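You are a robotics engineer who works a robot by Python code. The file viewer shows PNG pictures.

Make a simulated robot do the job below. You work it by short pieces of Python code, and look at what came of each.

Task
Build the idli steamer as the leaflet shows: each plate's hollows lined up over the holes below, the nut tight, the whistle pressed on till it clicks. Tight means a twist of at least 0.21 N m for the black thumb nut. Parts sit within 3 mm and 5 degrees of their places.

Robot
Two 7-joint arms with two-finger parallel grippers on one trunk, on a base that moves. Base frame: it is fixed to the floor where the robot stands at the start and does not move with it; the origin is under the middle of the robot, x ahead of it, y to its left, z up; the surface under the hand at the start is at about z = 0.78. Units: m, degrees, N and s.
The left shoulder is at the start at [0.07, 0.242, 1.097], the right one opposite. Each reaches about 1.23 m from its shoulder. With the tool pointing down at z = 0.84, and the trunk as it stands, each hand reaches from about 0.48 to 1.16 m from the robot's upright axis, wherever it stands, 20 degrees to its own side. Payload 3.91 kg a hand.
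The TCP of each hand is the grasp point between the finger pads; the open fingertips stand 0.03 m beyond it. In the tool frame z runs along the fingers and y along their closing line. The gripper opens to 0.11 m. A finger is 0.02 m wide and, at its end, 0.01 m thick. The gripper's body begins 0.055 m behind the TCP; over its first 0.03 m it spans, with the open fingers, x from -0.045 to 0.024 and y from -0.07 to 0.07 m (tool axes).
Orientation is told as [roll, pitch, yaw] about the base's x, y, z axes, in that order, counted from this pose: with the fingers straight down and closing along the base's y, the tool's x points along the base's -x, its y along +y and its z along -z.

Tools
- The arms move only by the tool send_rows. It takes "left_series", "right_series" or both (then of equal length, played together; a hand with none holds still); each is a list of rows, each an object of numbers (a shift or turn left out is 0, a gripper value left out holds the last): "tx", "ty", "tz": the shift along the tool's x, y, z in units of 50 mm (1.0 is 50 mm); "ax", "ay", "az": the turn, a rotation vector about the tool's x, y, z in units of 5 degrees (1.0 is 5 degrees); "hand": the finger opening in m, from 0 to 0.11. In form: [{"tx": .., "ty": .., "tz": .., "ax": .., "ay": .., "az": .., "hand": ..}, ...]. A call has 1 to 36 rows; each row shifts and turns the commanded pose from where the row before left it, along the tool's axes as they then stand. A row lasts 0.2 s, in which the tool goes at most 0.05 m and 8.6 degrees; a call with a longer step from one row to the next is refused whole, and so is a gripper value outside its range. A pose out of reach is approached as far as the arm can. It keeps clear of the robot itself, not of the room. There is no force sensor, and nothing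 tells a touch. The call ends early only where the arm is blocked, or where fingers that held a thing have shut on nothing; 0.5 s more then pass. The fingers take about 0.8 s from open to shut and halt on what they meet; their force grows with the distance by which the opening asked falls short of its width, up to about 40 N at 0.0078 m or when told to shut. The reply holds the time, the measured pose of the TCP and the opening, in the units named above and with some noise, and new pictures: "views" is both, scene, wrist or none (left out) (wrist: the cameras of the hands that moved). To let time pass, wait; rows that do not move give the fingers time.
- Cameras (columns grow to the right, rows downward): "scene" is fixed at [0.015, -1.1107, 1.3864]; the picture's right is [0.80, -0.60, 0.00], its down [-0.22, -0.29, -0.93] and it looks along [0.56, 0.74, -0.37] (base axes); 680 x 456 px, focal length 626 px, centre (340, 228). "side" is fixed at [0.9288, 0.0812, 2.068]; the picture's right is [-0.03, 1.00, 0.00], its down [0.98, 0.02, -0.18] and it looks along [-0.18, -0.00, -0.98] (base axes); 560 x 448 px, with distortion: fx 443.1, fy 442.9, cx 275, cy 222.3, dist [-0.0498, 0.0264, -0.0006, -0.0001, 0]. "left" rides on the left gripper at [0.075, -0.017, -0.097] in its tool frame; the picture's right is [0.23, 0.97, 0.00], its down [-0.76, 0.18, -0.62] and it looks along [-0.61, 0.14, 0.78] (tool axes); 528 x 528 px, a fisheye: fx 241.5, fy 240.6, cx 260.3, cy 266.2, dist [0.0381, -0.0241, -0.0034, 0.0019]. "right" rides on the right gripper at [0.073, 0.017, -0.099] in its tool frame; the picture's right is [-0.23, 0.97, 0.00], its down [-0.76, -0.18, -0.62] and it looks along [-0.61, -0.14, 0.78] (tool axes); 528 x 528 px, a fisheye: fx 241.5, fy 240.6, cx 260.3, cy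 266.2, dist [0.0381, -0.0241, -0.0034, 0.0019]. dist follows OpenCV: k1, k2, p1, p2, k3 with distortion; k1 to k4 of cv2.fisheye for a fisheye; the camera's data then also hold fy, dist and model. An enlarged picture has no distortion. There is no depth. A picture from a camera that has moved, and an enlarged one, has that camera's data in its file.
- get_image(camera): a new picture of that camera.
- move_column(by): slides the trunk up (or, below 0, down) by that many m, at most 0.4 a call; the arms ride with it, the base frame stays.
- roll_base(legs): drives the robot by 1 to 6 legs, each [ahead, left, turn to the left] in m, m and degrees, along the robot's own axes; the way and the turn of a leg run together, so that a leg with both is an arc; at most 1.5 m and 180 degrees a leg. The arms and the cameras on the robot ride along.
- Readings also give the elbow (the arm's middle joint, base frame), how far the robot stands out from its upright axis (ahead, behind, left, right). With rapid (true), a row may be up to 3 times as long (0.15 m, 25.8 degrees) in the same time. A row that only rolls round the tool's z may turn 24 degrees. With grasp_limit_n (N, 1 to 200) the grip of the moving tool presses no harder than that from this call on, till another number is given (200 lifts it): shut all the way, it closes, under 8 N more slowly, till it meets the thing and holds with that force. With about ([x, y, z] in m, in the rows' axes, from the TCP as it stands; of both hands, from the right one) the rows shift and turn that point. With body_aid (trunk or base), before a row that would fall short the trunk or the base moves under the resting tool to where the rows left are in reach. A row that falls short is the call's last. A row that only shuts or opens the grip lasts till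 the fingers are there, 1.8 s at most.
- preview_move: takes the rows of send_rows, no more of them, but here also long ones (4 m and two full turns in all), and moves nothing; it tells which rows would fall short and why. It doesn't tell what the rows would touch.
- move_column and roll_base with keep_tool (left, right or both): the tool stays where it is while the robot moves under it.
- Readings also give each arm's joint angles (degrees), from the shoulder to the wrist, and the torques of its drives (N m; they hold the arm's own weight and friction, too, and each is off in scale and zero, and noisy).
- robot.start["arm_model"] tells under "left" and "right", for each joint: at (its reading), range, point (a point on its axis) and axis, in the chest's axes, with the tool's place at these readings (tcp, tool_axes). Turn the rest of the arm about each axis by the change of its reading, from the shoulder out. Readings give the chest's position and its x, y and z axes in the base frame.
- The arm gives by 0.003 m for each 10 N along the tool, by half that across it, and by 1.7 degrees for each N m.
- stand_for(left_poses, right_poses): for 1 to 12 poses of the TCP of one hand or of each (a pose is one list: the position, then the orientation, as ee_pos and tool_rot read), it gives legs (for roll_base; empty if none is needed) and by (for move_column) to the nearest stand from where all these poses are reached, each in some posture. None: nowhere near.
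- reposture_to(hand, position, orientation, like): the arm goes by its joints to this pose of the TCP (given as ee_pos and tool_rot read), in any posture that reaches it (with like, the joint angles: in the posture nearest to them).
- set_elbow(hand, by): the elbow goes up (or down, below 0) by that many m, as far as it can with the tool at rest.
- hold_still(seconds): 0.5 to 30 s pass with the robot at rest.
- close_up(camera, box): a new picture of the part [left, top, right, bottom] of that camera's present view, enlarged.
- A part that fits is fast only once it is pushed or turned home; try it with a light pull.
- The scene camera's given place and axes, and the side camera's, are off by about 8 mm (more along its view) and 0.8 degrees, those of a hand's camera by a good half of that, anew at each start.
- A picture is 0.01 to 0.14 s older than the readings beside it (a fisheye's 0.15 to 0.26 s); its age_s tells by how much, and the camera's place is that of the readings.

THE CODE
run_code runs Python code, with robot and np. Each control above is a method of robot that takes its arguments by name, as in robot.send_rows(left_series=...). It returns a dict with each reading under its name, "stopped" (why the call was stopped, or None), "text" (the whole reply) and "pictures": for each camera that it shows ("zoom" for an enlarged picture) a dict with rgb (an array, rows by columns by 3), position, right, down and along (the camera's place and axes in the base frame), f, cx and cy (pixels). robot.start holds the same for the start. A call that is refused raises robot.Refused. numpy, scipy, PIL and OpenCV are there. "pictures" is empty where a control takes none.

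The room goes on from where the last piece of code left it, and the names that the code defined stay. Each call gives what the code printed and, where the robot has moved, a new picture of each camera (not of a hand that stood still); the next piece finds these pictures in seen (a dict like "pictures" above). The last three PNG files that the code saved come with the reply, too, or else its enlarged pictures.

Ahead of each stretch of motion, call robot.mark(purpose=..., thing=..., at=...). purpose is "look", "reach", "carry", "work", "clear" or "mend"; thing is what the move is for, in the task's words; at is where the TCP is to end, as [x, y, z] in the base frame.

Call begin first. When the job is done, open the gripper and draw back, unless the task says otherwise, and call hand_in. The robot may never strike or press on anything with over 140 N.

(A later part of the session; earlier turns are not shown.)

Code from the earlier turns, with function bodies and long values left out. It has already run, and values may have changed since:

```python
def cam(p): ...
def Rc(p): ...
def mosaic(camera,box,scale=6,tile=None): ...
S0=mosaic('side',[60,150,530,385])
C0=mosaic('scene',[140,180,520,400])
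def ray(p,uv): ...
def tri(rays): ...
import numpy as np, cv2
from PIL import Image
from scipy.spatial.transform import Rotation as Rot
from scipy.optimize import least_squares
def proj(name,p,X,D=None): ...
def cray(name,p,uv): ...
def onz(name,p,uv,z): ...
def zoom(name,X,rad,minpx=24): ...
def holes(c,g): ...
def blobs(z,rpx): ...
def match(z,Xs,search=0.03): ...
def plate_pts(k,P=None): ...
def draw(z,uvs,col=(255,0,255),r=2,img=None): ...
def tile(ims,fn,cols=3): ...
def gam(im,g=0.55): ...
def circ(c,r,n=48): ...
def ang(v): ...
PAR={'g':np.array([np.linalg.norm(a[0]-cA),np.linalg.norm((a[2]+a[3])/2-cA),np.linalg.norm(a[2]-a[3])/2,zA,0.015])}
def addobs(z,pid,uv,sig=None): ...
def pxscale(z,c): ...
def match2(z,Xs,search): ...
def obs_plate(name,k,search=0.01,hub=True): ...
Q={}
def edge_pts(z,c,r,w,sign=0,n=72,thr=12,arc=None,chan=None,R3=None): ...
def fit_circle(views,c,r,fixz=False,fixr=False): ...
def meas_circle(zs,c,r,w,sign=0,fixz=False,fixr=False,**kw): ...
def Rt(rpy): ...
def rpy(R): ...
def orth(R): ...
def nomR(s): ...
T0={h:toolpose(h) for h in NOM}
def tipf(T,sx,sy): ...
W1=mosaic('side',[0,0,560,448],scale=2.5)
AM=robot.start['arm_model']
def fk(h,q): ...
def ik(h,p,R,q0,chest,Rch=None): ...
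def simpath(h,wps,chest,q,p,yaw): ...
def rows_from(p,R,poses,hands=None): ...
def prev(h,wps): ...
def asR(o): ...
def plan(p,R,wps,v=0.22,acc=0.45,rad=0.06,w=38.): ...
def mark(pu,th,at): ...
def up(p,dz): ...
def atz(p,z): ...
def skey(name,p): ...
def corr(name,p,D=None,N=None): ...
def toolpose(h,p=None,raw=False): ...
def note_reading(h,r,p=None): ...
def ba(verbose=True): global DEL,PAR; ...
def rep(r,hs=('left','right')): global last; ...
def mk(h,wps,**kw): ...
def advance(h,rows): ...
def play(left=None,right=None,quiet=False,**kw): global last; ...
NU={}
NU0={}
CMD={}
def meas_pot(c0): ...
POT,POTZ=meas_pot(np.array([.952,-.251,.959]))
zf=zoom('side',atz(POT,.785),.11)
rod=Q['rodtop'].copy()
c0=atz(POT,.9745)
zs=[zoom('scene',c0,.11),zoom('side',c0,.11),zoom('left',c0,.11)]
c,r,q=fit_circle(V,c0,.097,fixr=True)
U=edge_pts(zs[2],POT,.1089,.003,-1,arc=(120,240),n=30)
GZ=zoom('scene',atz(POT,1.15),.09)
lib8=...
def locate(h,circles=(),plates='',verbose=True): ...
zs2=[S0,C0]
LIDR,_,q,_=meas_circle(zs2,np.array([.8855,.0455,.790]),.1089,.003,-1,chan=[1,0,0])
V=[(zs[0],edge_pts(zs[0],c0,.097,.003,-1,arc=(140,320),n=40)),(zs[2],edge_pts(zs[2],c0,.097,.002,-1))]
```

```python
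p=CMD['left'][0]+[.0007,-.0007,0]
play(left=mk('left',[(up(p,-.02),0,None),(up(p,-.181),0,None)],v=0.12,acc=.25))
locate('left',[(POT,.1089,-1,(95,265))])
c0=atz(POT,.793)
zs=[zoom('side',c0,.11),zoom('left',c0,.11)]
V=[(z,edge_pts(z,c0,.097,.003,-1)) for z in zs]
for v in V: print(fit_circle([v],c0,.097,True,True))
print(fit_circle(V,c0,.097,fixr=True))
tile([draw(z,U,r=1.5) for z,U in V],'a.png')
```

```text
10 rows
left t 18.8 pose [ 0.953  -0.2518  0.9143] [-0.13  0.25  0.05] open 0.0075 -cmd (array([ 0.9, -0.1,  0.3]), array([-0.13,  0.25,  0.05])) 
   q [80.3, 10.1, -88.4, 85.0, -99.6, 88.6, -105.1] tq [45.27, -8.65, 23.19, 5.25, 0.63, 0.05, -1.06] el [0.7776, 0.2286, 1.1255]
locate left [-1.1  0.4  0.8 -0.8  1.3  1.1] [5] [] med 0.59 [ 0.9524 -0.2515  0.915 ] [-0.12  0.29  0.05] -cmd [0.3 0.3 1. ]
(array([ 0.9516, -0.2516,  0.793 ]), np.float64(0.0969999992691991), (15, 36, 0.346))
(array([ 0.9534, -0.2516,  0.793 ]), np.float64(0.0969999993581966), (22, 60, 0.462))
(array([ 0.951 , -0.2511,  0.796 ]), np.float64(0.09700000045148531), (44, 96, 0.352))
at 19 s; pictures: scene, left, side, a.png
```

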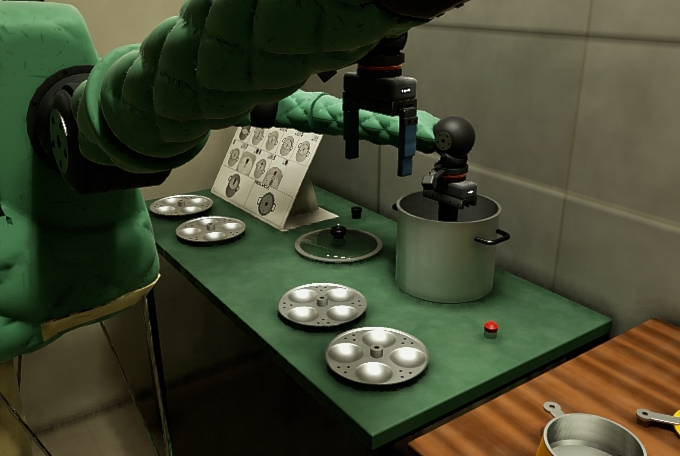

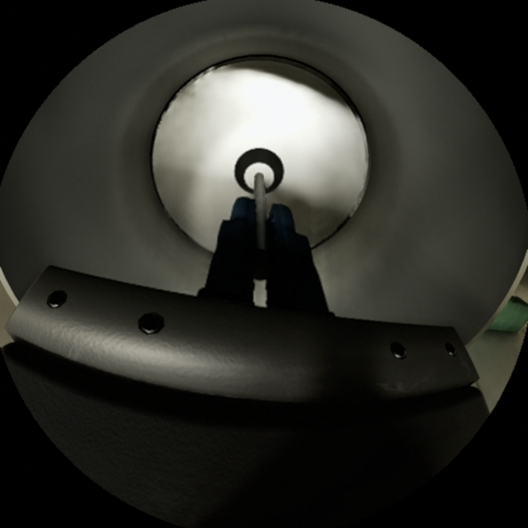

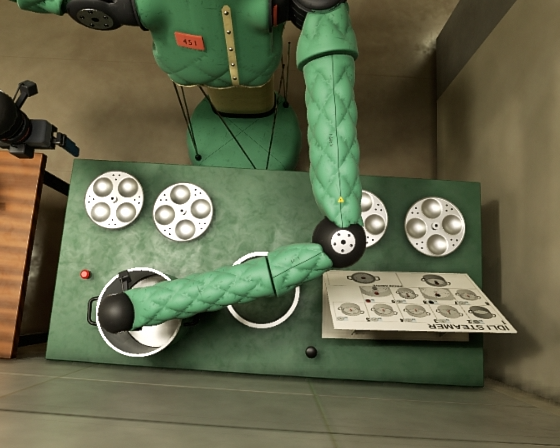

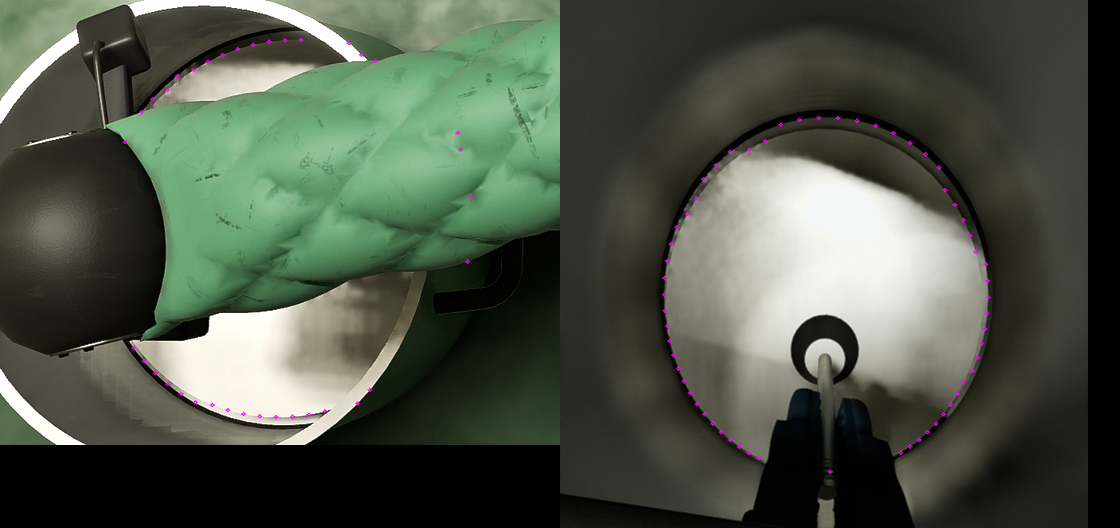

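```python
p=CMD['left'][0]+[-.0003,.0002,-.006]
play(left=mk('left',[(p,0,None)],v=0.02))
mark('clear','stand',atz(p,1.02))
play(left=[{'hand':0.046}],quiet=True)
hubC=plate_pts('C')[12]
mark('reach','second plate',up(hubC,.018))
play(left=mk('left',[(atz(p,1.04),0,None),([.72,.2,.98],0,None),(atz(hubC,.91),0,None),(atz(hubC,.865),0,None)],rad=.05))
for k in 'CD':
    z,m=obs_plate('left',k); print(k,len(m))
ba(['g','plC'])
zr=zoom('side',atz(POT,.928),.03)
zg=zoom('side',toolpose('right')[0]+[0,0,.07],.11)
tile([zr['rgb'],gam(zg['rgb']),cv2.resize(gam(W1['rgb'][400:600,820:1020]),None,fx=2.5,fy=2.5)],'a.png')
```

```text
2 rows
left t 19.4 pose [ 0.9528 -0.253   0.9116] [0.   0.3  0.01] open 0.0075 -cmd (array([ 1. , -1.5,  3.6]), array([0.  , 0.3 , 0.01])) 
   q [80.2, 10.0, -88.6, 84.9, -99.7, 88.6, -105.2] tq [40.57, -10.74, 18.76, 5.43, 0.4, -0.18, -0.92] el [0.7821, 0.2233, 1.1234]
22 rows
left t 25.7 pose [0.6765 0.323  0.865 ] [-0.21  0.11 -0.02] open 0.0457 -cmd (array([1.7, 0.4, 0. ]), array([-0.21,  0.11, -0.02])) 
   q [68.0, 81.3, -88.4, 133.7, -106.6, 77.7, -125.8] tq [16.28, 13.95, 15.64, 7.43, 0.5, -0.04, -0.99] el [0.3611, 0.6973, 1.1739]
C 12
D 7
rms [('sc', 56, 0.28), ('si', 38, 0.32), ('ri', 26, 0.16), ('le', 26, 0.09), ('ri', 4, 0.57), ('le', 4, 0.7), ('ri', 26, 0.21), ('le', 26, 0.22), ('le', 26, 0.16), ('le', 19, 0.52)]
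g [0.0619 0.0754 0.0093 0.7923 0.0148] +- [0.1 0.1 0.  0.8 0.1]
plC [0.6753 0.3224 0.4903] +- [0.6 0.5 1.1]
at 26 s; pictures: scene, left, side, a.png
```

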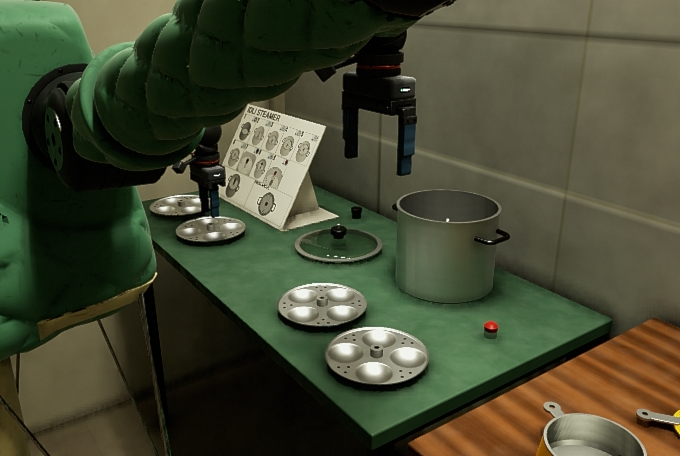

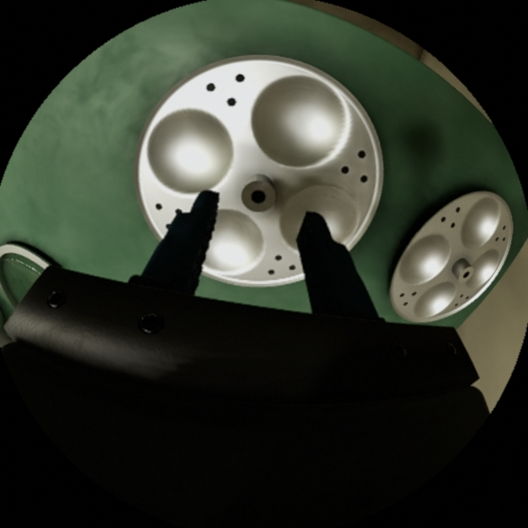

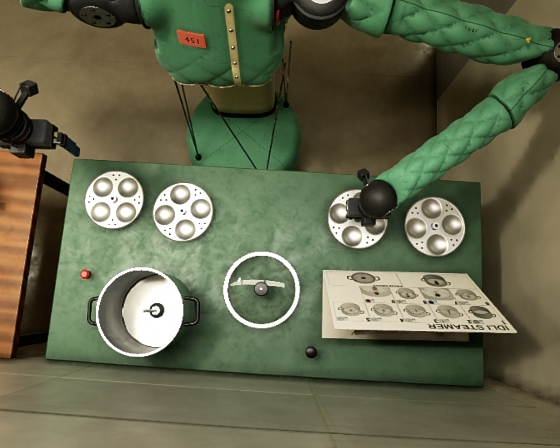

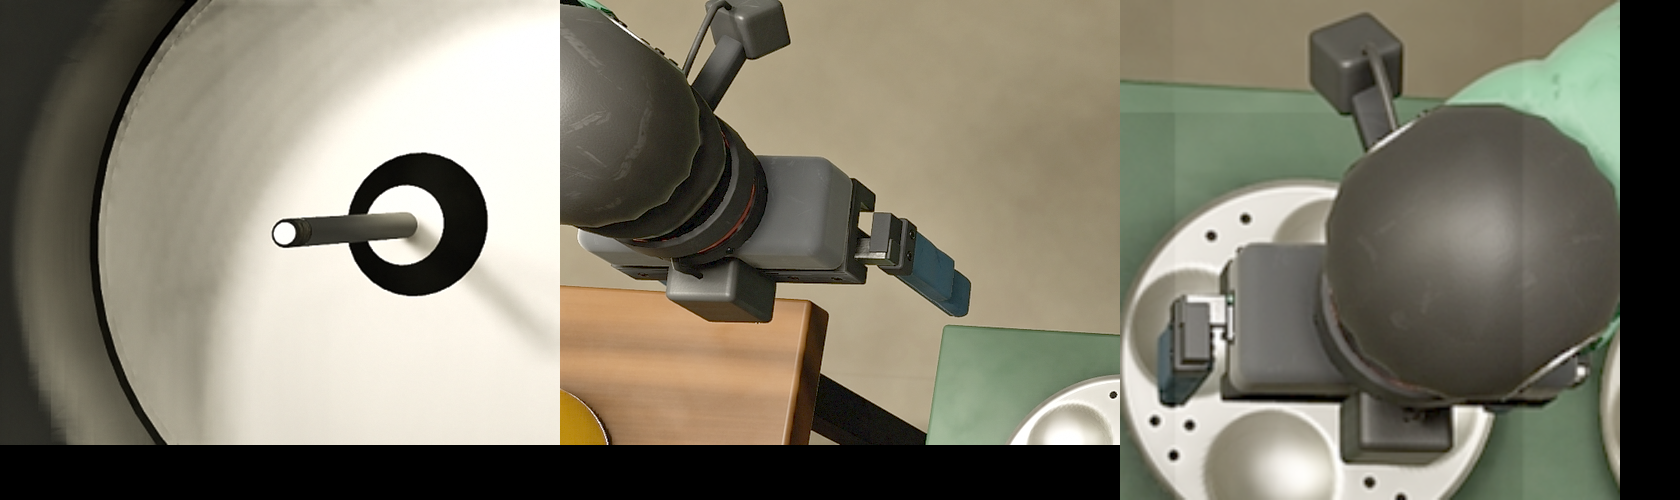

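```python
POT,_z=meas_pot(POT)
zs=zoom('scene',atz(POT,.928),.01,minpx=14);zr2=zoom('side',atz(POT,.928),.01,minpx=14)
c,r,q,V=meas_circle([zr2],onz('side',zr,(286,233),.929),.003,.0012,-1,fixz=True);print('rod top side',c,r,q)
rr=cray('side',zr2,proj('side',zr2,c)[0])
zc=zoom('side',atz(POT,.79),.03)
for zz in(.788,.790): 
    c2,r2,q,V=meas_circle([zc],atz(POT,zz),.022,.003,1,fixz=True);print('cone base',c2,r2,q)
tile([draw(zs,proj('scene',zs,circ(c,.003,12)),r=1),draw(zr2,proj('side',zr2,circ(c,.003,12)),r=1)],'a.png')
Tp,TR=toolpose('right')
def tray(z,uv,T):
    o,d=cray(z['name'],z,uv);return T[1].T@(o-T[0]),T[1].T@d
for uv,y in(((107,297),-.019),((167,299),.019),((212,321),.019)):
    o,d=tray(zg,uv,(Tp,TR));print(o+d*(y-o[1])/d[1])
w=lambda u,v:(820+(u-1120)/2.5,400+v/2.5)
print(tri([tray(zg,(107,297),(Tp,TR)),tray(W1,w(1360,449),T0['left'])]),tri([tray(zg,(170,299),(Tp,TR)),tray(W1,w(1452,450),T0['left'])]),tri([tray(zg,(140,320),(Tp,TR)),tray(W1,w(1342,460),T0['left'])]))
```

```text
pot [ 0.9513 -0.2515  0.959 ] 0.1088 (127, 136, 0.091) [ 0.9513 -0.2515  0.9589] 0.1027 (123, 127, 0.085)
rod top side [ 0.9516 -0.2525  0.929 ] 0.003012168218961595 (72, 72, 0.019)
cone base [ 0.9517 -0.253   0.788 ] 0.02189647104523359 (67, 69, 0.03)
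cone base [ 0.9516 -0.2524  0.79  ] 0.021862282508879564 (67, 69, 0.03)
[-0.0407 -0.019  -0.0848]
[-0.0469  0.019  -0.1016]
[-0.0448  0.019  -0.0648]
(array([-0.0446, -0.0143, -0.0922]), [0.001301662229626726, 0.0013016622296267116]) (array([-0.045 ,  0.0154, -0.0936]), [0.0008537080866103985, 0.0008537080866104183]) (array([-0.0451, -0.015 , -0.0646]), [0.00018060501105569913, 0.0001806050110557145])
at 26 s; pictures: a.png
```

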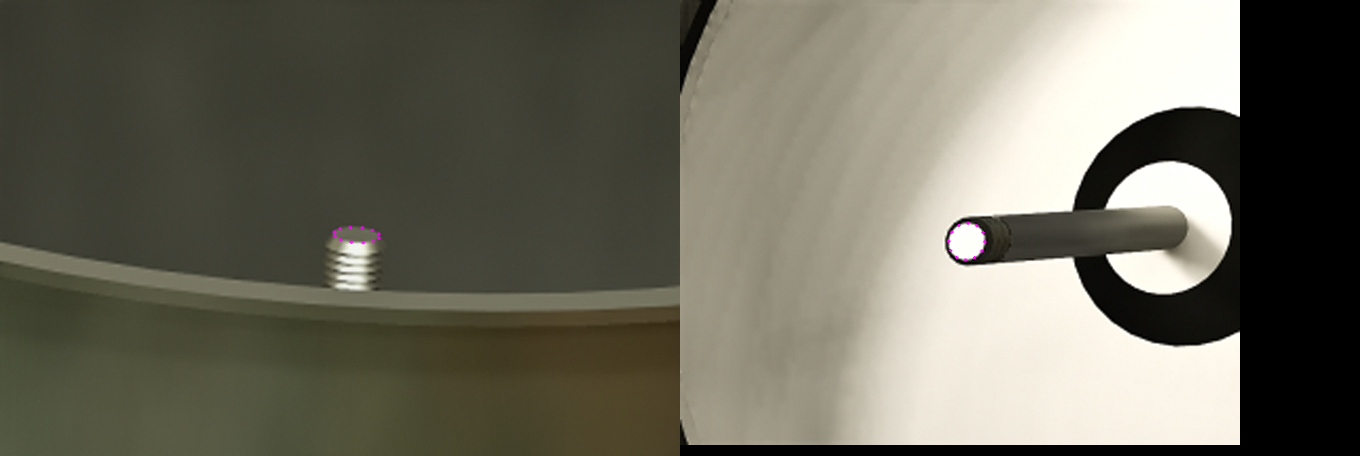

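```python
ROD=np.array([.9516,-.2525,.9288])
ch=np.array(last['chest position']);hubA=plate_pts('A')[12]
qr=np.array(last['right_joint angles'])
tgt=atz(hubA,1.04)+[.01,0,0]
def ik_el(h,p,R,q0,ez):
    Rch=orth(np.array(last['chest axes']).T);pl=Rch.T@(np.array(p)-ch);Rl=Rch.T@R;rg=np.array(AM[h]['range'])
    def res(x):
        a,b,P=fk(h,x);return np.r_[(a-pl)*1000,Rot.from_matrix(b@Rl.T).as_rotvec()*300,((Rch@P[3]+ch)[2]-ez)*100]
    s=least_squares(res,q0,bounds=(rg[:,0],rg[:,1]));return s.x,np.linalg.norm(s.fun)
def sim2(h,q,p,R,wps):
    for nm,pp,o in wps:
        poses,_=plan(p,R,[(pp,o,None)],v=.4,acc=5,w=80)
        for a,b in poses: q,e,el=ik(h,a,b,q,ch)
        p,R=poses[-1];print('  ',nm,q.round(0),round(e,1),el.round(2))
for ez in(1.25,1.35,1.45):
    q,e=ik_el('right',tgt,Rt([0,22,-20]),[100,70,-100,135,-70,90,-100],ez);print(ez,q.round(0),round(e,2))
    sim2('right',q,tgt,Rt([0,22,-20]),[('A',atz(tgt,.825),[0,22,-20]),('pot',atz(POT,1.03),[0,22,26]),('in',atz(POT,.85),[0,22,26]),('B',[.66,-.19,.825],0),('in',atz(POT,.92),-10),('nut',[1.056,.186,.82],28),('in',atz(POT,.96),40)])
```

```text
1.25 [ 104.   75. -106.  134.  -67.   91. -102.] 0.0
   A [  88.   70. -116.  128.  -86.   74. -106.] 0.0 [ 0.46 -0.81  1.19]
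   pot [  99.   36. -105.   92.  -72.  100. -151.] 0.0 [ 0.7  -0.6   1.28]
   in [  89.   33. -109.   88.  -80.   90. -153.] 0.0 [ 0.72 -0.58  1.2 ]
   B [  83.   45. -111.  134. -112.   75.  -87.] 0.0 [ 0.65 -0.67  1.16]
   in [  91.   42. -103.  101.  -92.   78. -111.] 0.0 [ 0.67 -0.65  1.21]
   nut [  81.   -8. -101.   49.  -91.   77. -150.] 0.0 [ 0.77 -0.21  1.13]
   in [  93.   43. -101.  102.  -90.   81. -161.] 0.0 [ 0.67 -0.66  1.23]
1.35 [ 135.   69. -141.  134.  -63.   80. -107.] 0.0
   A [ 113.   61. -147.  128.  -79.   59. -108.] 0.0 [ 0.51 -0.78  1.29]
   pot [ 113.   30. -125.   92.  -60.   88. -157.] 0.0 [ 0.7  -0.56  1.39]
   in [ 101.   27. -129.   88.  -67.   77. -157.] 0.0 [ 0.73 -0.54  1.29]
   B [ 103.   35. -133.  134. -108.   58.  -80.] 0.0 [ 0.7  -0.61  1.29]
   in [ 107.   37. -125.  101.  -81.   64. -112.] 0.0 [ 0.68 -0.62  1.32]
   nut [  87.  -10. -115.   49.  -76.   70. -151.] 0.0 [ 0.77 -0.19  1.17]
   in [ 107.   39. -120.  102.  -81.   69. -162.] 0.0 [ 0.67 -0.63  1.32]
1.45 [ 140.   66. -147.  134.  -61.   77. -109.] 7.14
   A [ 113.   61. -147.  128.  -79.   59. -108.] 0.0 [ 0.51 -0.78  1.3 ]
   pot [ 113.   30. -126.   92.  -60.   87. -157.] 0.0 [ 0.7  -0.56  1.39]
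   in [ 101.   27. -129.   88.  -66.   77. -157.] 0.0 [ 0.73 -0.54  1.29]
   B [ 103.   35. -133.  134. -108.   57.  -80.] 0.0 [ 0.7  -0.6   1.29]
   in [ 107.   37. -125.  101.  -80.   64. -112.] 0.0 [ 0.68 -0.61  1.33]
   nut [  87.  -10. -115.   49.  -76.   70. -151.] 0.0 [ 0.77 -0.19  1.17]
   in [ 107.   39. -120.  102.  -81.   69. -162.] 0.0 [ 0.67 -0.63  1.33]
at 26 s; pictures: none, as the robot has not moved
```

```python
AL=22.;YA=-35.
RA=Rt([0,AL,YA]);GT=np.array([.003,0,.024])   # point of the tool that lies on the hub's axis
gA=atz(hubA,hubA[2]-.003)-RA@GT
print(gA,'lowest tip corner above plate',(gA+RA@np.array([-.01,0,.03]))[2]-PAR['g'][3],'contact length',hubA[2]-(gA+RA@np.array([.0006,0,.03]))[2])
tgt=atz(gA,1.04)
q,e=ik_el('right',tgt,RA,[110,70,-110,135,-70,90,-100],1.29);print(q,e)
mark('reach','first plate',gA)
r=robot.reposture_to(hand='right',position=[float(x) for x in tgt],orientation=[0,AL,YA],like=[float(x) for x in q])
CMD['right']=(tgt,RA);rep(r)
```

```text
[ 0.64   -0.4075  0.8252] lowest tip corner above plate 0.001351542223213209 contact length 0.009462158951598854
[ 125.0142   75.9505 -128.6394  134.4048  -64.9179   81.7869  -92.9497] 3.1171203743554485e-13
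left t 35.0 pose [0.676  0.3228 0.8651] [-0.21  0.11 -0.08] open 0.0457 -cmd (array([1.2, 0.1, 0.1]), array([-0.21,  0.11, -0.08])) 
   q [68.9, 81.4, -89.4, 133.9, -106.7, 77.5, -125.7] tq [15.46, 11.99, 16.67, 7.25, 0.55, 0.03, -1.0] el [0.358, 0.697, 1.1748]
right t 35.0 pose [ 0.6398 -0.4066  1.0399] [ -0.12  21.99 -35.11] open 0.1099 -cmd (array([-0.2,  0.9, -0.1]), array([-0.12, -0.01, -0.11])) 
   q [120.3, 77.5, -122.5, 135.5, -65.7, 83.6, -91.5] tq [27.91, -20.28, 16.54, 0.75, 0.47, -0.75, 0.68] el [0.3813, -0.8415, 1.274]
at 35 s; pictures: scene, right, side
```

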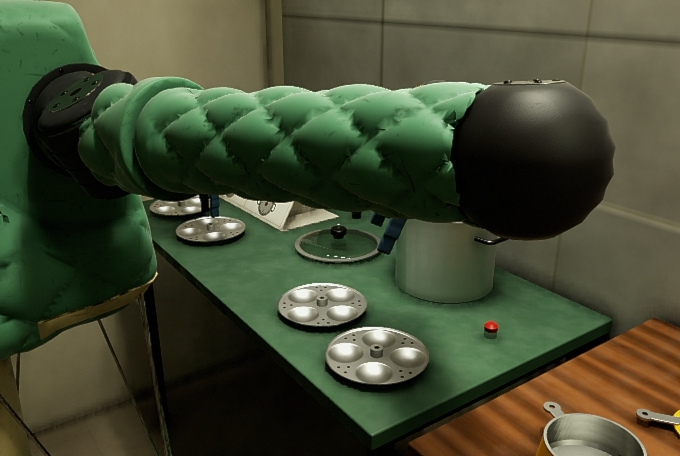

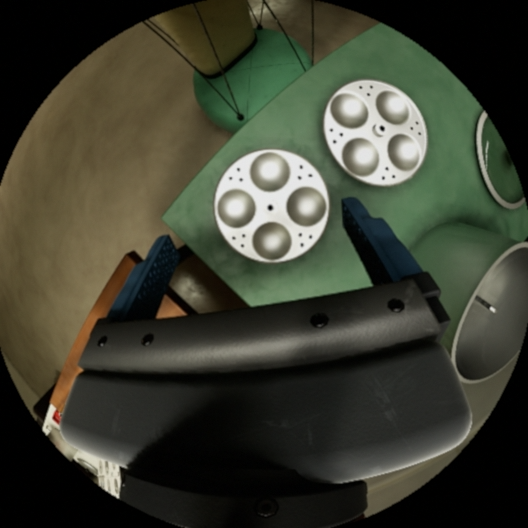

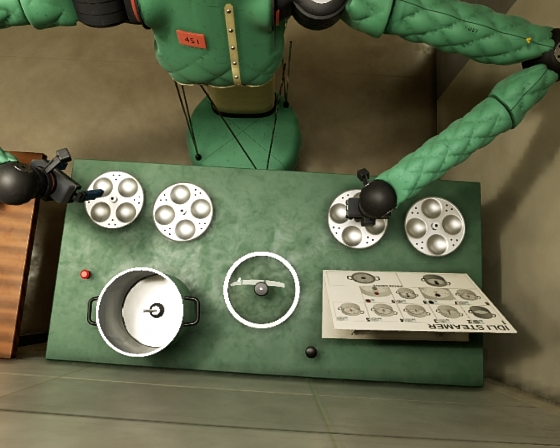

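```python
PAR['rod']=ROD.copy()
addobs(zr2,'rod',proj('side',zr2,c)[0]);addobs(zs,'rod',(356.0,235.3))
POTV=[(z,edge_pts(z,POT,.1027,.002,1,chan=[1,0,0])) for z in _z]
for k in 'AB':
    z,m=obs_plate('right',k); print(k,len(m))
zz=zoom('right',ROD,.01,minpx=20)
play(right=mk('right',[(up(gA,.03),RA,0.046)]))
for k in 'AB':
    z,m=obs_plate('right',k); print(k,len(m))
ba()
Image.fromarray(draw(zz,proj('right',zz,circ(PAR['rod'],.003,12)),r=1)).save('a.png')
```

```text
A 13
B 13
7 rows
right t 36.9 pose [ 0.6402 -0.4078  0.8553] [ -0.23  22.03 -35.12] open 0.0465 -cmd (array([ 0.2, -0.2,  0.1]), array([-0.23,  0.03, -0.12])) 
   q [99.8, 73.7, -125.7, 131.1, -82.4, 68.6, -94.2] tq [29.61, -6.12, 15.15, 3.78, 0.37, -0.55, 0.69] el [0.427, -0.8268, 1.2268]
A 7
B 13
rms [('sc', 57, 0.3), ('si', 39, 0.31), ('ri', 26, 0.2), ('le', 26, 0.09), ('ri', 4, 0.56), ('le', 4, 0.66), ('ri', 26, 0.25), ('le', 26, 0.21), ('le', 26, 0.15), ('le', 19, 0.52), ('ri', 26, 0.16), ('ri', 20, 0.13)]
scene [-3.6 -2.3  2.9  9.2  3.   1.5] +- [1.  0.6 1.1 0.2 0.8 0.4]
side [ 3.7 -6.2 -2.4  1.   0.9  6.4] +- [0.7 1.7 1.1 1.3 0.5 0.8]
left [-0.8  7.3 19.5 -0.9  2.4  7. ] +- [0.3 0.4 0.7 0.9 0.9 0.9]
right [ 4.5  0.5 -1.4 -7.1 -4.2 -4.6] +- [0.4 0.4 0.7 1.  0.9 1. ]
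 nu right [ 0.  -0.1  0.3  0.4 -0.4  0.4] [-0.  -0.1  0.2  0.8 -0.1  0.1]
 nu left [ 0.4  0.5 -0.5  1.1  1.1  1. ] [ 0.4 -0.  -0.2  0.5  0.9  0.5]
 nu right [ 0.2  0.2  0.1  0.  -0.3  0.4] [0. 0. 0. 0. 0. 0.]
 nu left [ 0.8 -0.5 -0.2 -0.5 -1.4 -0.8] [0. 0. 0. 0. 0. 0.]
 nu left [-0.  -0.7 -0.5 -0.2  0.9  0.5] [ 0.1 -0.2 -0.4 -0.4  0.6  0.4]
 nu left [-0.1  1.   0.1  0.3  0.7  0.3] [ 0.8  0.4 -0.5  0.2 -0.2  0.4]
 nu right [ 1.1 -0.8 -0.4 -1.  -0.9 -0.4] [ 0.9 -0.5  0.   0.3 -0.1  0.1]
 nu right [ 0.5  0.3  1.4  2.2  1.8 -1.9] [ 1.   0.3  0.6  1.1  0.8 -1.5]
g [0.0619 0.0754 0.0093 0.7919 0.0148] +- [0.1 0.1 0.  0.7 0. ]
plA [ 0.6307 -0.4007  0.0005] +- [0.4 0.4 0.9]
plB [ 0.6639 -0.1931  0.9783] +- [0.3 0.3 0.9]
plC [0.6754 0.3227 0.4907] +- [0.5 0.5 0.9]
plD [0.6943 0.5503 0.8972] +- [0.7 0.6 0.9]
tip [0.0091 0.0554 0.0301] +- [0.2 0.2 0.5]
rod [ 0.952  -0.2523  0.9286] +- [0.5 0.4 0.7]
at 37 s; pictures: scene, right, side, a.png
```

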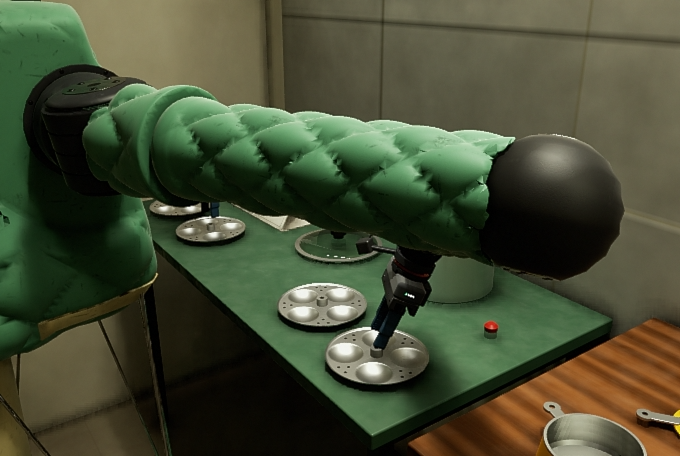

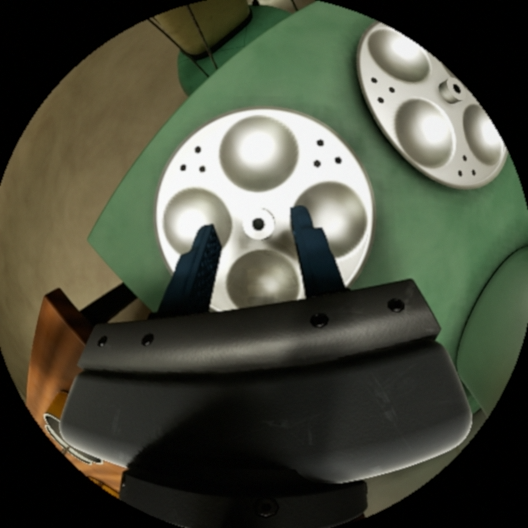

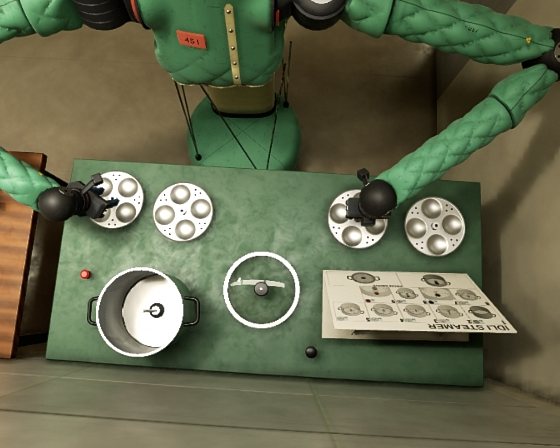

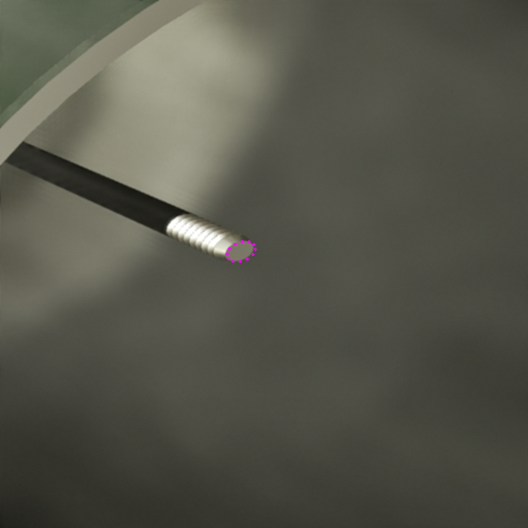

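```python
lib9=r'''
def plate_model(x):
    g=PAR['g'];L=np.vstack([holes([0,0,0],[g[0],g[1],g[2],0]),[0,0,g[4]]])
    R=Rot.from_rotvec([x[3],x[4],0]).as_matrix()@Rot.from_rotvec([0,0,x[5]]).as_matrix();return L@R.T+x[:3],R
def fit_plate(names,x0,search=0.008,flat=False,show=None,zprior=None):
    x0=np.array(x0,float);Xs,_=plate_model(x0);V=[];ims=[]
    for n in names:
        z=zoom(n,x0[:3],.09);m=match2(z,Xs,search);ims.append(draw(z,[b for i,b in m],r=7))
        if m: V.append((z,[i for i,b in m],np.array([b for i,b in m]),pxscale(z,x0[:3])))
    if show: tile(ims,show)
    if not V: print('no holes seen');return None
    def res(x):
        X,_=plate_model(x)
        return np.concatenate([((proj(z['name'],z,X[I])-U)/sc/0.05).ravel() for z,I,U,sc in V]+[(x-x0)/np.array([.02,.02,zprior or .02,*([1e-5]*2 if flat else [.03]*2),.1])])
    s=least_squares(res,x0,loss='soft_l1',x_scale=1e-3);x=s.x;sd=np.sqrt(np.diag(np.linalg.inv(s.jac.T@s.jac)))
    print('plate',[(v[0]['name'],len(v[1])) for v in V],x[:3],'+-',(sd[:3]*1000).round(2),'tilt',np.degrees(x[3:5]).round(2),'yaw',np.degrees(x[5]).round(2),'rms',np.sqrt((s.fun[:-6]**2).mean()).round(2))
    return x
def off(h): return toolpose(h)[0]-CMD[h][0]
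'''
exec(lib9)
print(off('right'),rpy(toolpose('right')[1]))
hubA=plate_pts('A')[12]
gA=atz(hubA,hubA[2]-.003)-RA@GT-off('right')
play(right=mk('right',[(gA,RA,None)],v=.06)+[{'hand':0.0}],grasp_limit_n=40)
xA=fit_plate(['scene','side'],[*PAR['plA'][:2],PAR['g'][3],0,0,PAR['plA'][2]])
xAh=fit_plate(['right'],xA)
z1=zoom('scene',hubA,.03);z2=zoom('right',hubA,.025);z3=zoom('side',hubA,.03)
tile([gam(z['rgb'],.7) for z in(z1,z2,z3)],'a.png')
```

```text
[-0.0004 -0.      0.0008] [ -0.2051  22.1198 -35.1341]
5 rows
right t 38.8 pose [ 0.64   -0.4073  0.8244] [ -0.21  22.1  -35.15] open 0.0213 -cmd (array([-0.7,  0.2,  0.4]), array([-0.21,  0.1 , -0.15])) 
   q [94.2, 72.9, -123.2, 129.6, -84.8, 66.9, -94.3] tq [31.55, -1.14, 15.22, 4.74, 0.41, -0.71, 0.74] el [0.434, -0.8271, 1.2101]
plate [('scene', 12), ('side', 10)] [ 0.631  -0.4004  0.792 ] +- [0.02 0.02 0.02] tilt [-0.01 -0.  ] yaw -1.16 rms 1.36
plate [('right', 9)] [ 0.6312 -0.4012  0.7917] +- [0.02 0.02 0.07] tilt [-0.03  0.  ] yaw -1.19 rms 0.59
at 39 s; pictures: scene, right, side
```

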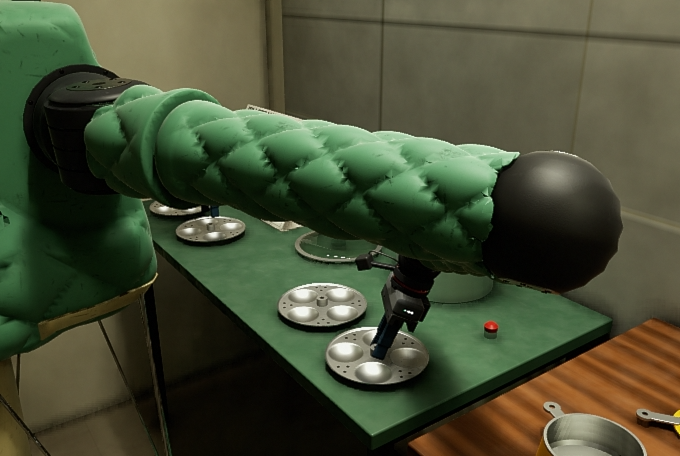

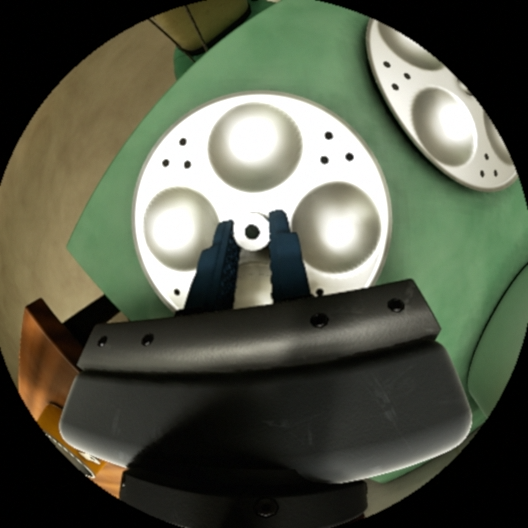

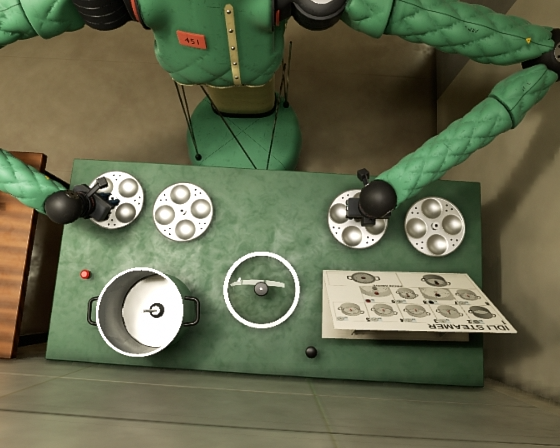

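```python
HAND_AX=1.4
def Rz(d): return Rot.from_euler('z',d,degrees=True).as_matrix()
def hold_info(h,x):
    p,R=CMD[h];return R.T@(x[:3]-p),R.T@plate_model(x)[1]
def tool_for(hi,c,yaw):
    R=Rz(yaw)@hi[1].T;return np.array(c)-R@hi[0],R
ROD=PAR['rod'].copy()
hi=hold_info('right',xA);y0=np.degrees(xA[5]);Y1=HAND_AX+45
mark('carry','first plate',tool_for(hi,atz(ROD,.818),Y1)[0])
w=[(*tool_for(hi,atz(xA,.88),y0+3),None),(*tool_for(hi,[.72,-.36,1.005],y0+25),None),(*tool_for(hi,atz(ROD,1.01),Y1),None),(*tool_for(hi,atz(ROD,.949),Y1),None,.08)]
play(right=mk('right',w,v=.2,acc=.35))
x=fit_plate(['scene','side'],[*atz(ROD,.949),0,0,np.radians(Y1)],show='a.png')
xh=fit_plate(['right'],[*atz(ROD,.949),0,0,np.radians(Y1)])
```

```text
19 rows
right t 43.6 pose [ 0.9632 -0.2488  0.9812] [-0.11 21.81 12.57] open 0.0213 -cmd (array([-0.7,  1.1,  0.2]), array([-0.11, -0.2 ,  0.  ])) 
   q [99.4, 35.5, -109.4, 91.1, -68.7, 92.6, -140.6] tq [62.47, -1.56, 21.7, -0.6, 0.21, -0.36, 0.64] el [0.7027, -0.6059, 1.2807]
plate [('scene', 9), ('side', 7)] [ 0.9526 -0.2518  0.9487] +- [0.02 0.02 0.02] tilt [ 0.11 -0.25] yaw 46.36 rms 0.99
plate [('right', 9)] [ 0.9529 -0.2512  0.9484] +- [0.02 0.02 0.06] tilt [ 0.09 -0.27] yaw 46.46 rms 0.37
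at 44 s; pictures: scene, right, side, a.png
```

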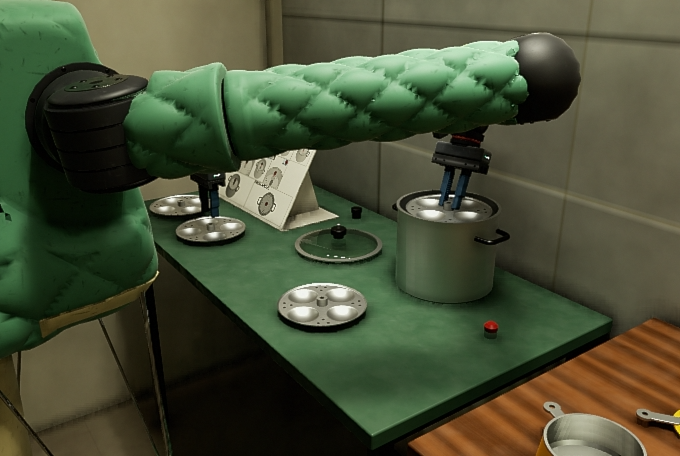

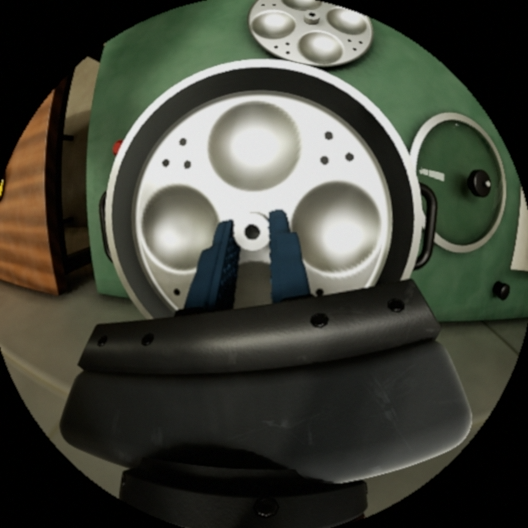

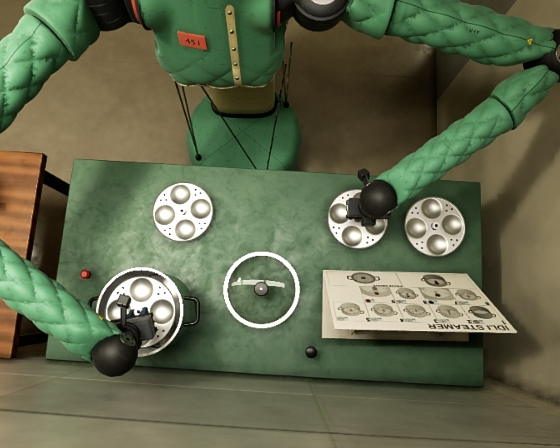

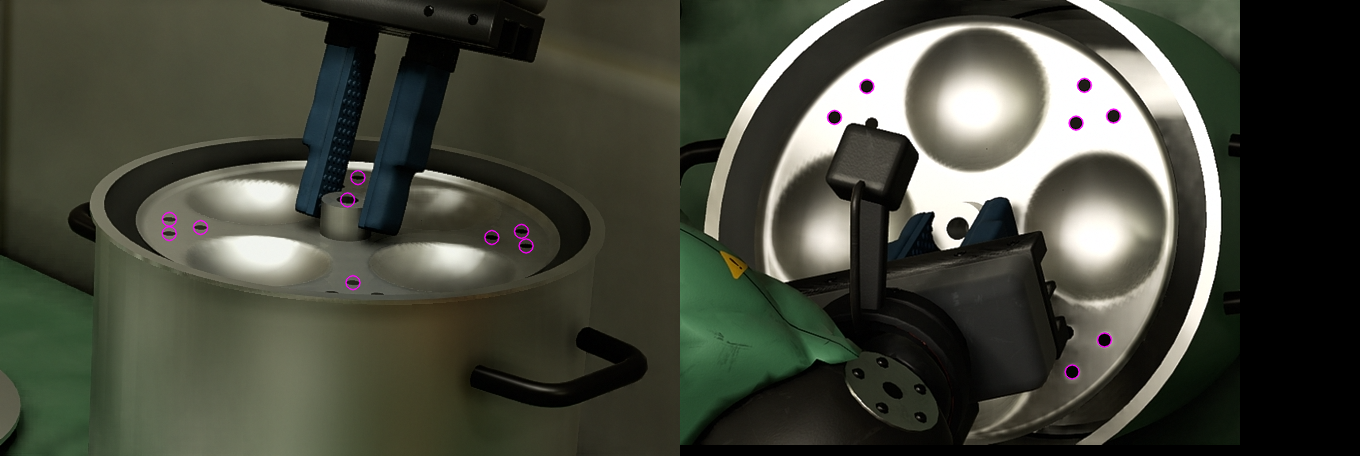

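```python
hi=hold_info('right',x)
w=[(*tool_for(hi,atz(ROD,.945),Y1),None,.02),(*tool_for(hi,atz(ROD,.932),Y1),None,.025),(*tool_for(hi,atz(ROD,.905),Y1),None,.05)]
play(right=mk('right',w))
x=fit_plate(['side','right'],[*atz(ROD,.905),0,0,np.radians(Y1)])
z1=zoom('scene',ROD,.02);z2=zoom('right',ROD,.015)
tile([draw(z,proj(z['name'],z,circ(ROD,.003,12)),r=1) for z in(z1,z2)],'a.png')
```

```text
7 rows
right t 45.5 pose [ 0.9632 -0.2501  0.9376] [-0.07 22.39 12.56] open 0.0213 -cmd (array([-0.2,  0.2,  0.3]), array([-0.01,  0.12, -0.02])) 
   q [96.4, 35.0, -109.9, 90.1, -70.6, 90.8, -141.1] tq [63.45, 1.62, 19.94, 0.04, 0.17, -0.53, 0.66] el [0.7088, -0.6014, 1.2594]
plate [('side', 7), ('right', 7)] [ 0.9525 -0.2525  0.905 ] +- [0.03 0.03 0.1 ] tilt [-0.17 -0.06] yaw 46.43 rms 1.82
at 45 s; pictures: scene, right, side, a.png
```

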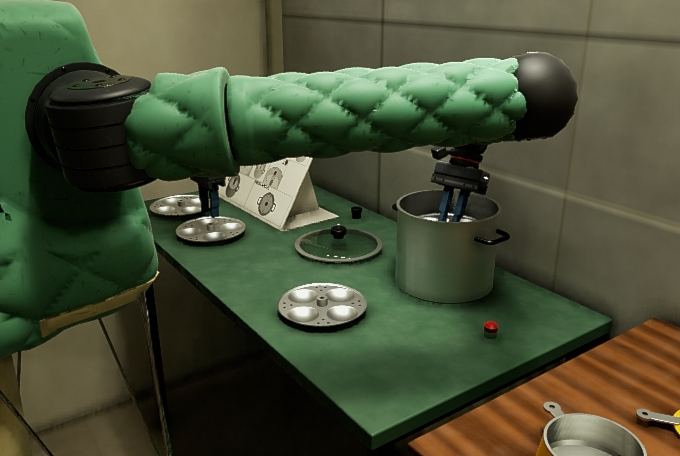

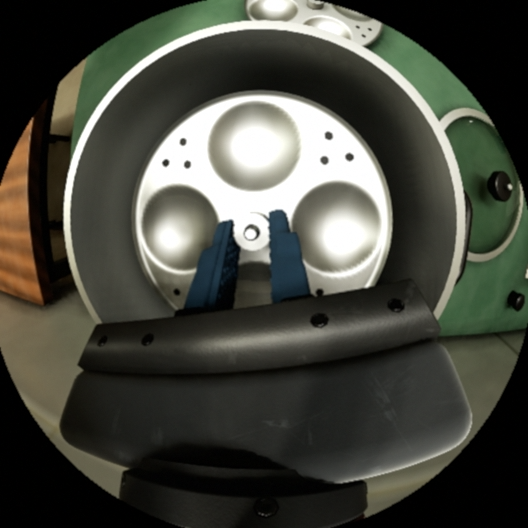

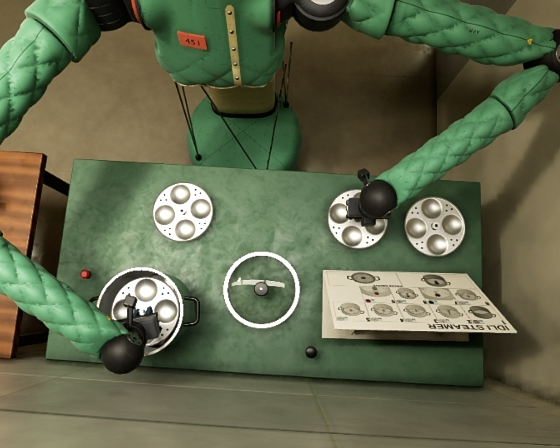

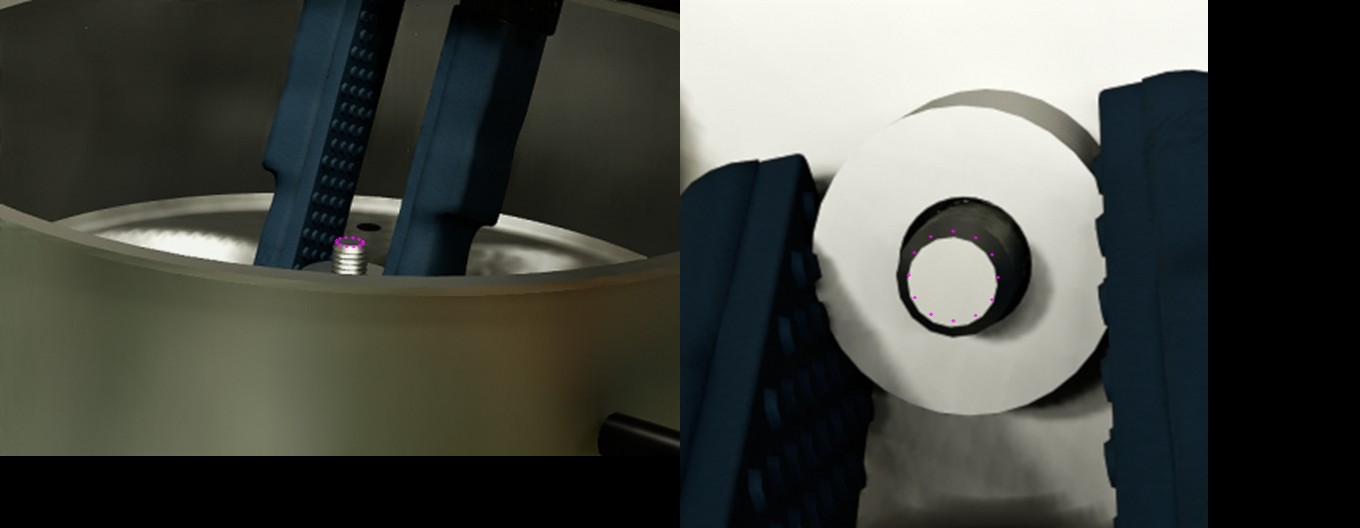

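```python
Tp,TR=toolpose('right');a=TR.T@(ROD-Tp);d=TR.T@[0,0,1.];print('rod x at body',a+d*(-.055-a[2])/d[2])
pe,Re=tool_for(hi,atz(ROD,.817),Y1)
for c_ in([-.024,.056,-.105],[-.024,-.056,-.105],[-.045,.016,-.093],[-.045,-.016,-.093],[-.037,0,-.13]):
    X=pe+Re@c_;print(np.hypot(*(X-POT)[:2]).round(4),X[2].round(3),end=' | ')
w=[(*tool_for(hi,atz(ROD,.83),Y1),None,.06),(*tool_for(hi,atz(ROD,.817),Y1),None,.025)]
play(right=mk('right',w))
x=fit_plate(['side','right'],[*atz(ROD,.817),0,0,np.radians(Y1)],show='a.png')
```

```text
rod x at body [ 0.035   0.0002 -0.055 ]
0.092 0.937 | 0.0937 0.937 | 0.0902 0.918 | 0.0907 0.918 | 0.0956 0.956 | 10 rows
right t 48.0 pose [ 0.9622 -0.2509  0.8496] [-0.08 22.33 12.63] open 0.0213 -cmd (array([-1.2, -0.6,  0.3]), array([-0.02,  0.06,  0.04])) 
   q [91.5, 33.3, -112.7, 87.3, -73.5, 85.4, -142.6] tq [58.82, 0.88, 17.77, -0.05, 0.05, -0.58, 0.6] el [0.7182, -0.5855, 1.2171]
plate [('side', 6), ('right', 7)] [ 0.9519 -0.2531  0.8166] +- [0.03 0.03 0.09] tilt [-1.12  0.18] yaw 46.3 rms 5.47
at 48 s; pictures: scene, right, side, a.png
```

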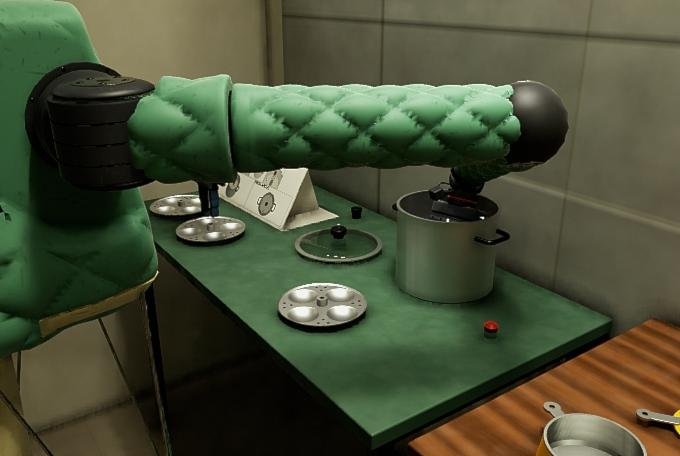

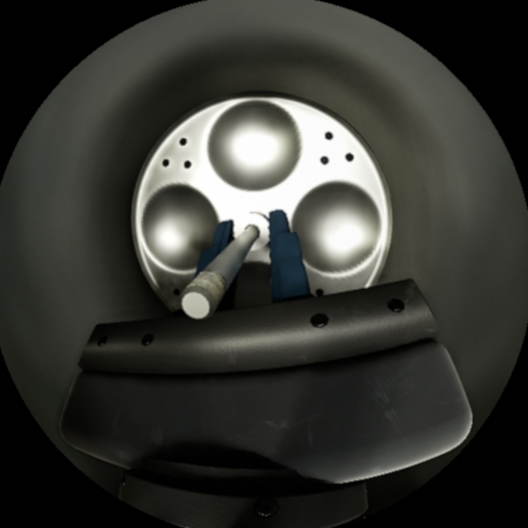

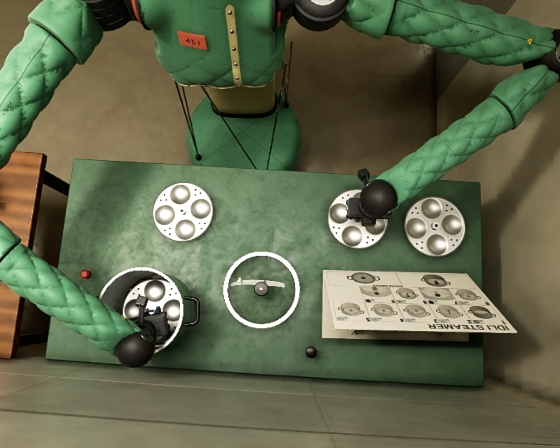

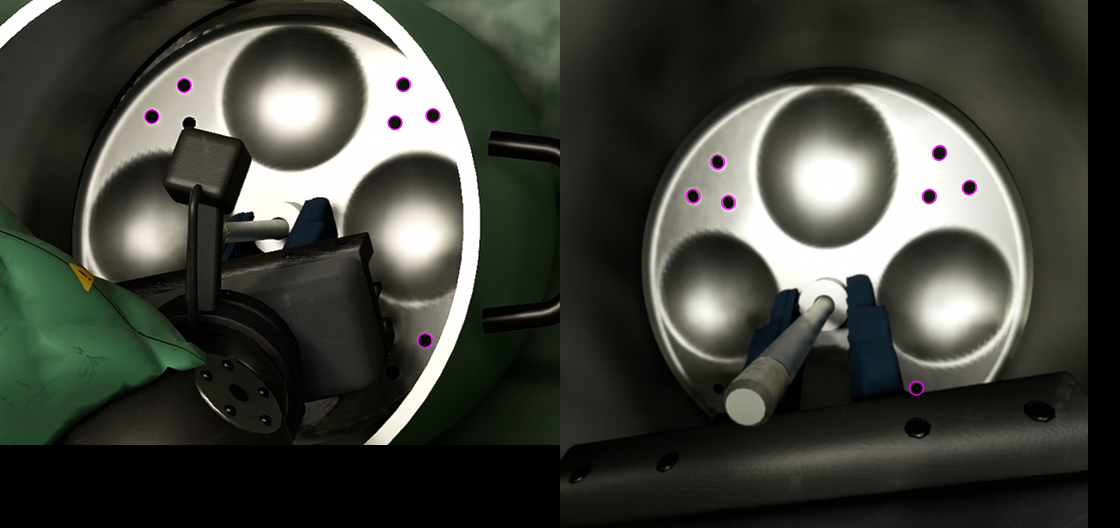

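```python
p,R=CMD['right'];hubB=plate_pts('B')[12];hubC=plate_pts('C')[12]
mark('clear','first plate',atz(p,1.02))
play(right=[{'hand':0.042}],quiet=True)
rr_=mk('right',[(atz(p,.985),R,None,.14),(atz(p,1.04),R,None),(atz(hubB,1.02),0,None)],rad=.03)
k=8
play(right=rr_[:k]+rr_[k:],quiet=False)
locate('left',plates='CD')
gC=up(hubC,.03-.012)-off('left')
mark('reach','second plate',gC)
play(left=mk('left',[(gC,0,None)],v=.07)+[{'hand':0.0}],grasp_limit_n=40)
def meas_rod(z0=None,show=False):
    z=zoom('side',ROD,.01,minpx=14);c,r,q,V=meas_circle([z],ROD,.003,.0025,-1,fixz=True,fixr=True);c,r,q,V=meas_circle([z],c,.003,.001,-1,fixz=True)
    print('rod',c,round(r,4),q,'from pot',((c-POT)[:2]*1000).round(2));return c
POT=fit_circle(POTV,POT,.1027)[0];print(POT);meas_pot(POT)
rod=meas_rod()
P1=fit_plate(['side'],[*atz(ROD,.817),0,0,np.radians(Y1)],flat=True,show='a.png')
xC=fit_plate(['scene','side'],[*PAR['plC'][:2],PAR['g'][3],0,0,PAR['plC'][2]])
```

```text
16 rows
right t 52.1 pose [ 0.6635 -0.1922  1.0201] [-0.29 -0.2   0.03] open 0.0416 -cmd (array([-0.3,  1. ,  0.1]), array([-0.29, -0.2 ,  0.03])) 
   q [108.1, 45.8, -109.7, 140.1, -87.4, 76.4, -88.2] tq [42.9, -5.11, 15.24, -0.13, -0.03, -0.67, 0.61] el [0.6322, -0.6812, 1.3312]
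locate left [-0.8  0.1 -0.7 -0.1  1.6 -0.6] [] [12, 8] med 0.18 [0.6759 0.3233 0.8651] [-0.25  0.12 -0.04] -cmd [1.1 0.7 0.1]
5 rows
left t 54.2 pose [0.6746 0.3223 0.8242] [-0.19  0.17 -0.04] open 0.0197 -cmd (array([ 0.3,  0.3, -0.5]), array([-0.19,  0.17, -0.04])) 
   q [65.0, 80.0, -90.2, 132.3, -110.5, 74.7, -124.9] tq [15.43, 15.44, 15.49, 8.62, 0.8, -0.13, -1.06] el [0.3658, 0.6929, 1.1621]
[ 0.9517 -0.2512  0.9587]
pot [ 0.9517 -0.2512  0.9587] 0.1089 (126, 135, 0.073) [ 0.9517 -0.2513  0.9587] 0.1027 (129, 135, 0.092)
rod [ 0.9522 -0.2526  0.9286] 0.003 (72, 72, 0.014) from pot [ 0.44 -1.38]
plate [('side', 12)] [ 0.9521 -0.2518  0.8176] +- [0.02 0.09 0.33] tilt [-0.  0.] yaw 46.39 rms 0.69
plate [('scene', 6), ('side', 9)] [0.674  0.3223 0.792 ] +- [0.03 0.03 0.1 ] tilt [-0.05 -0.02] yaw 24.28 rms 1.63
at 54 s; pictures: scene, right, left, side, a.png
```

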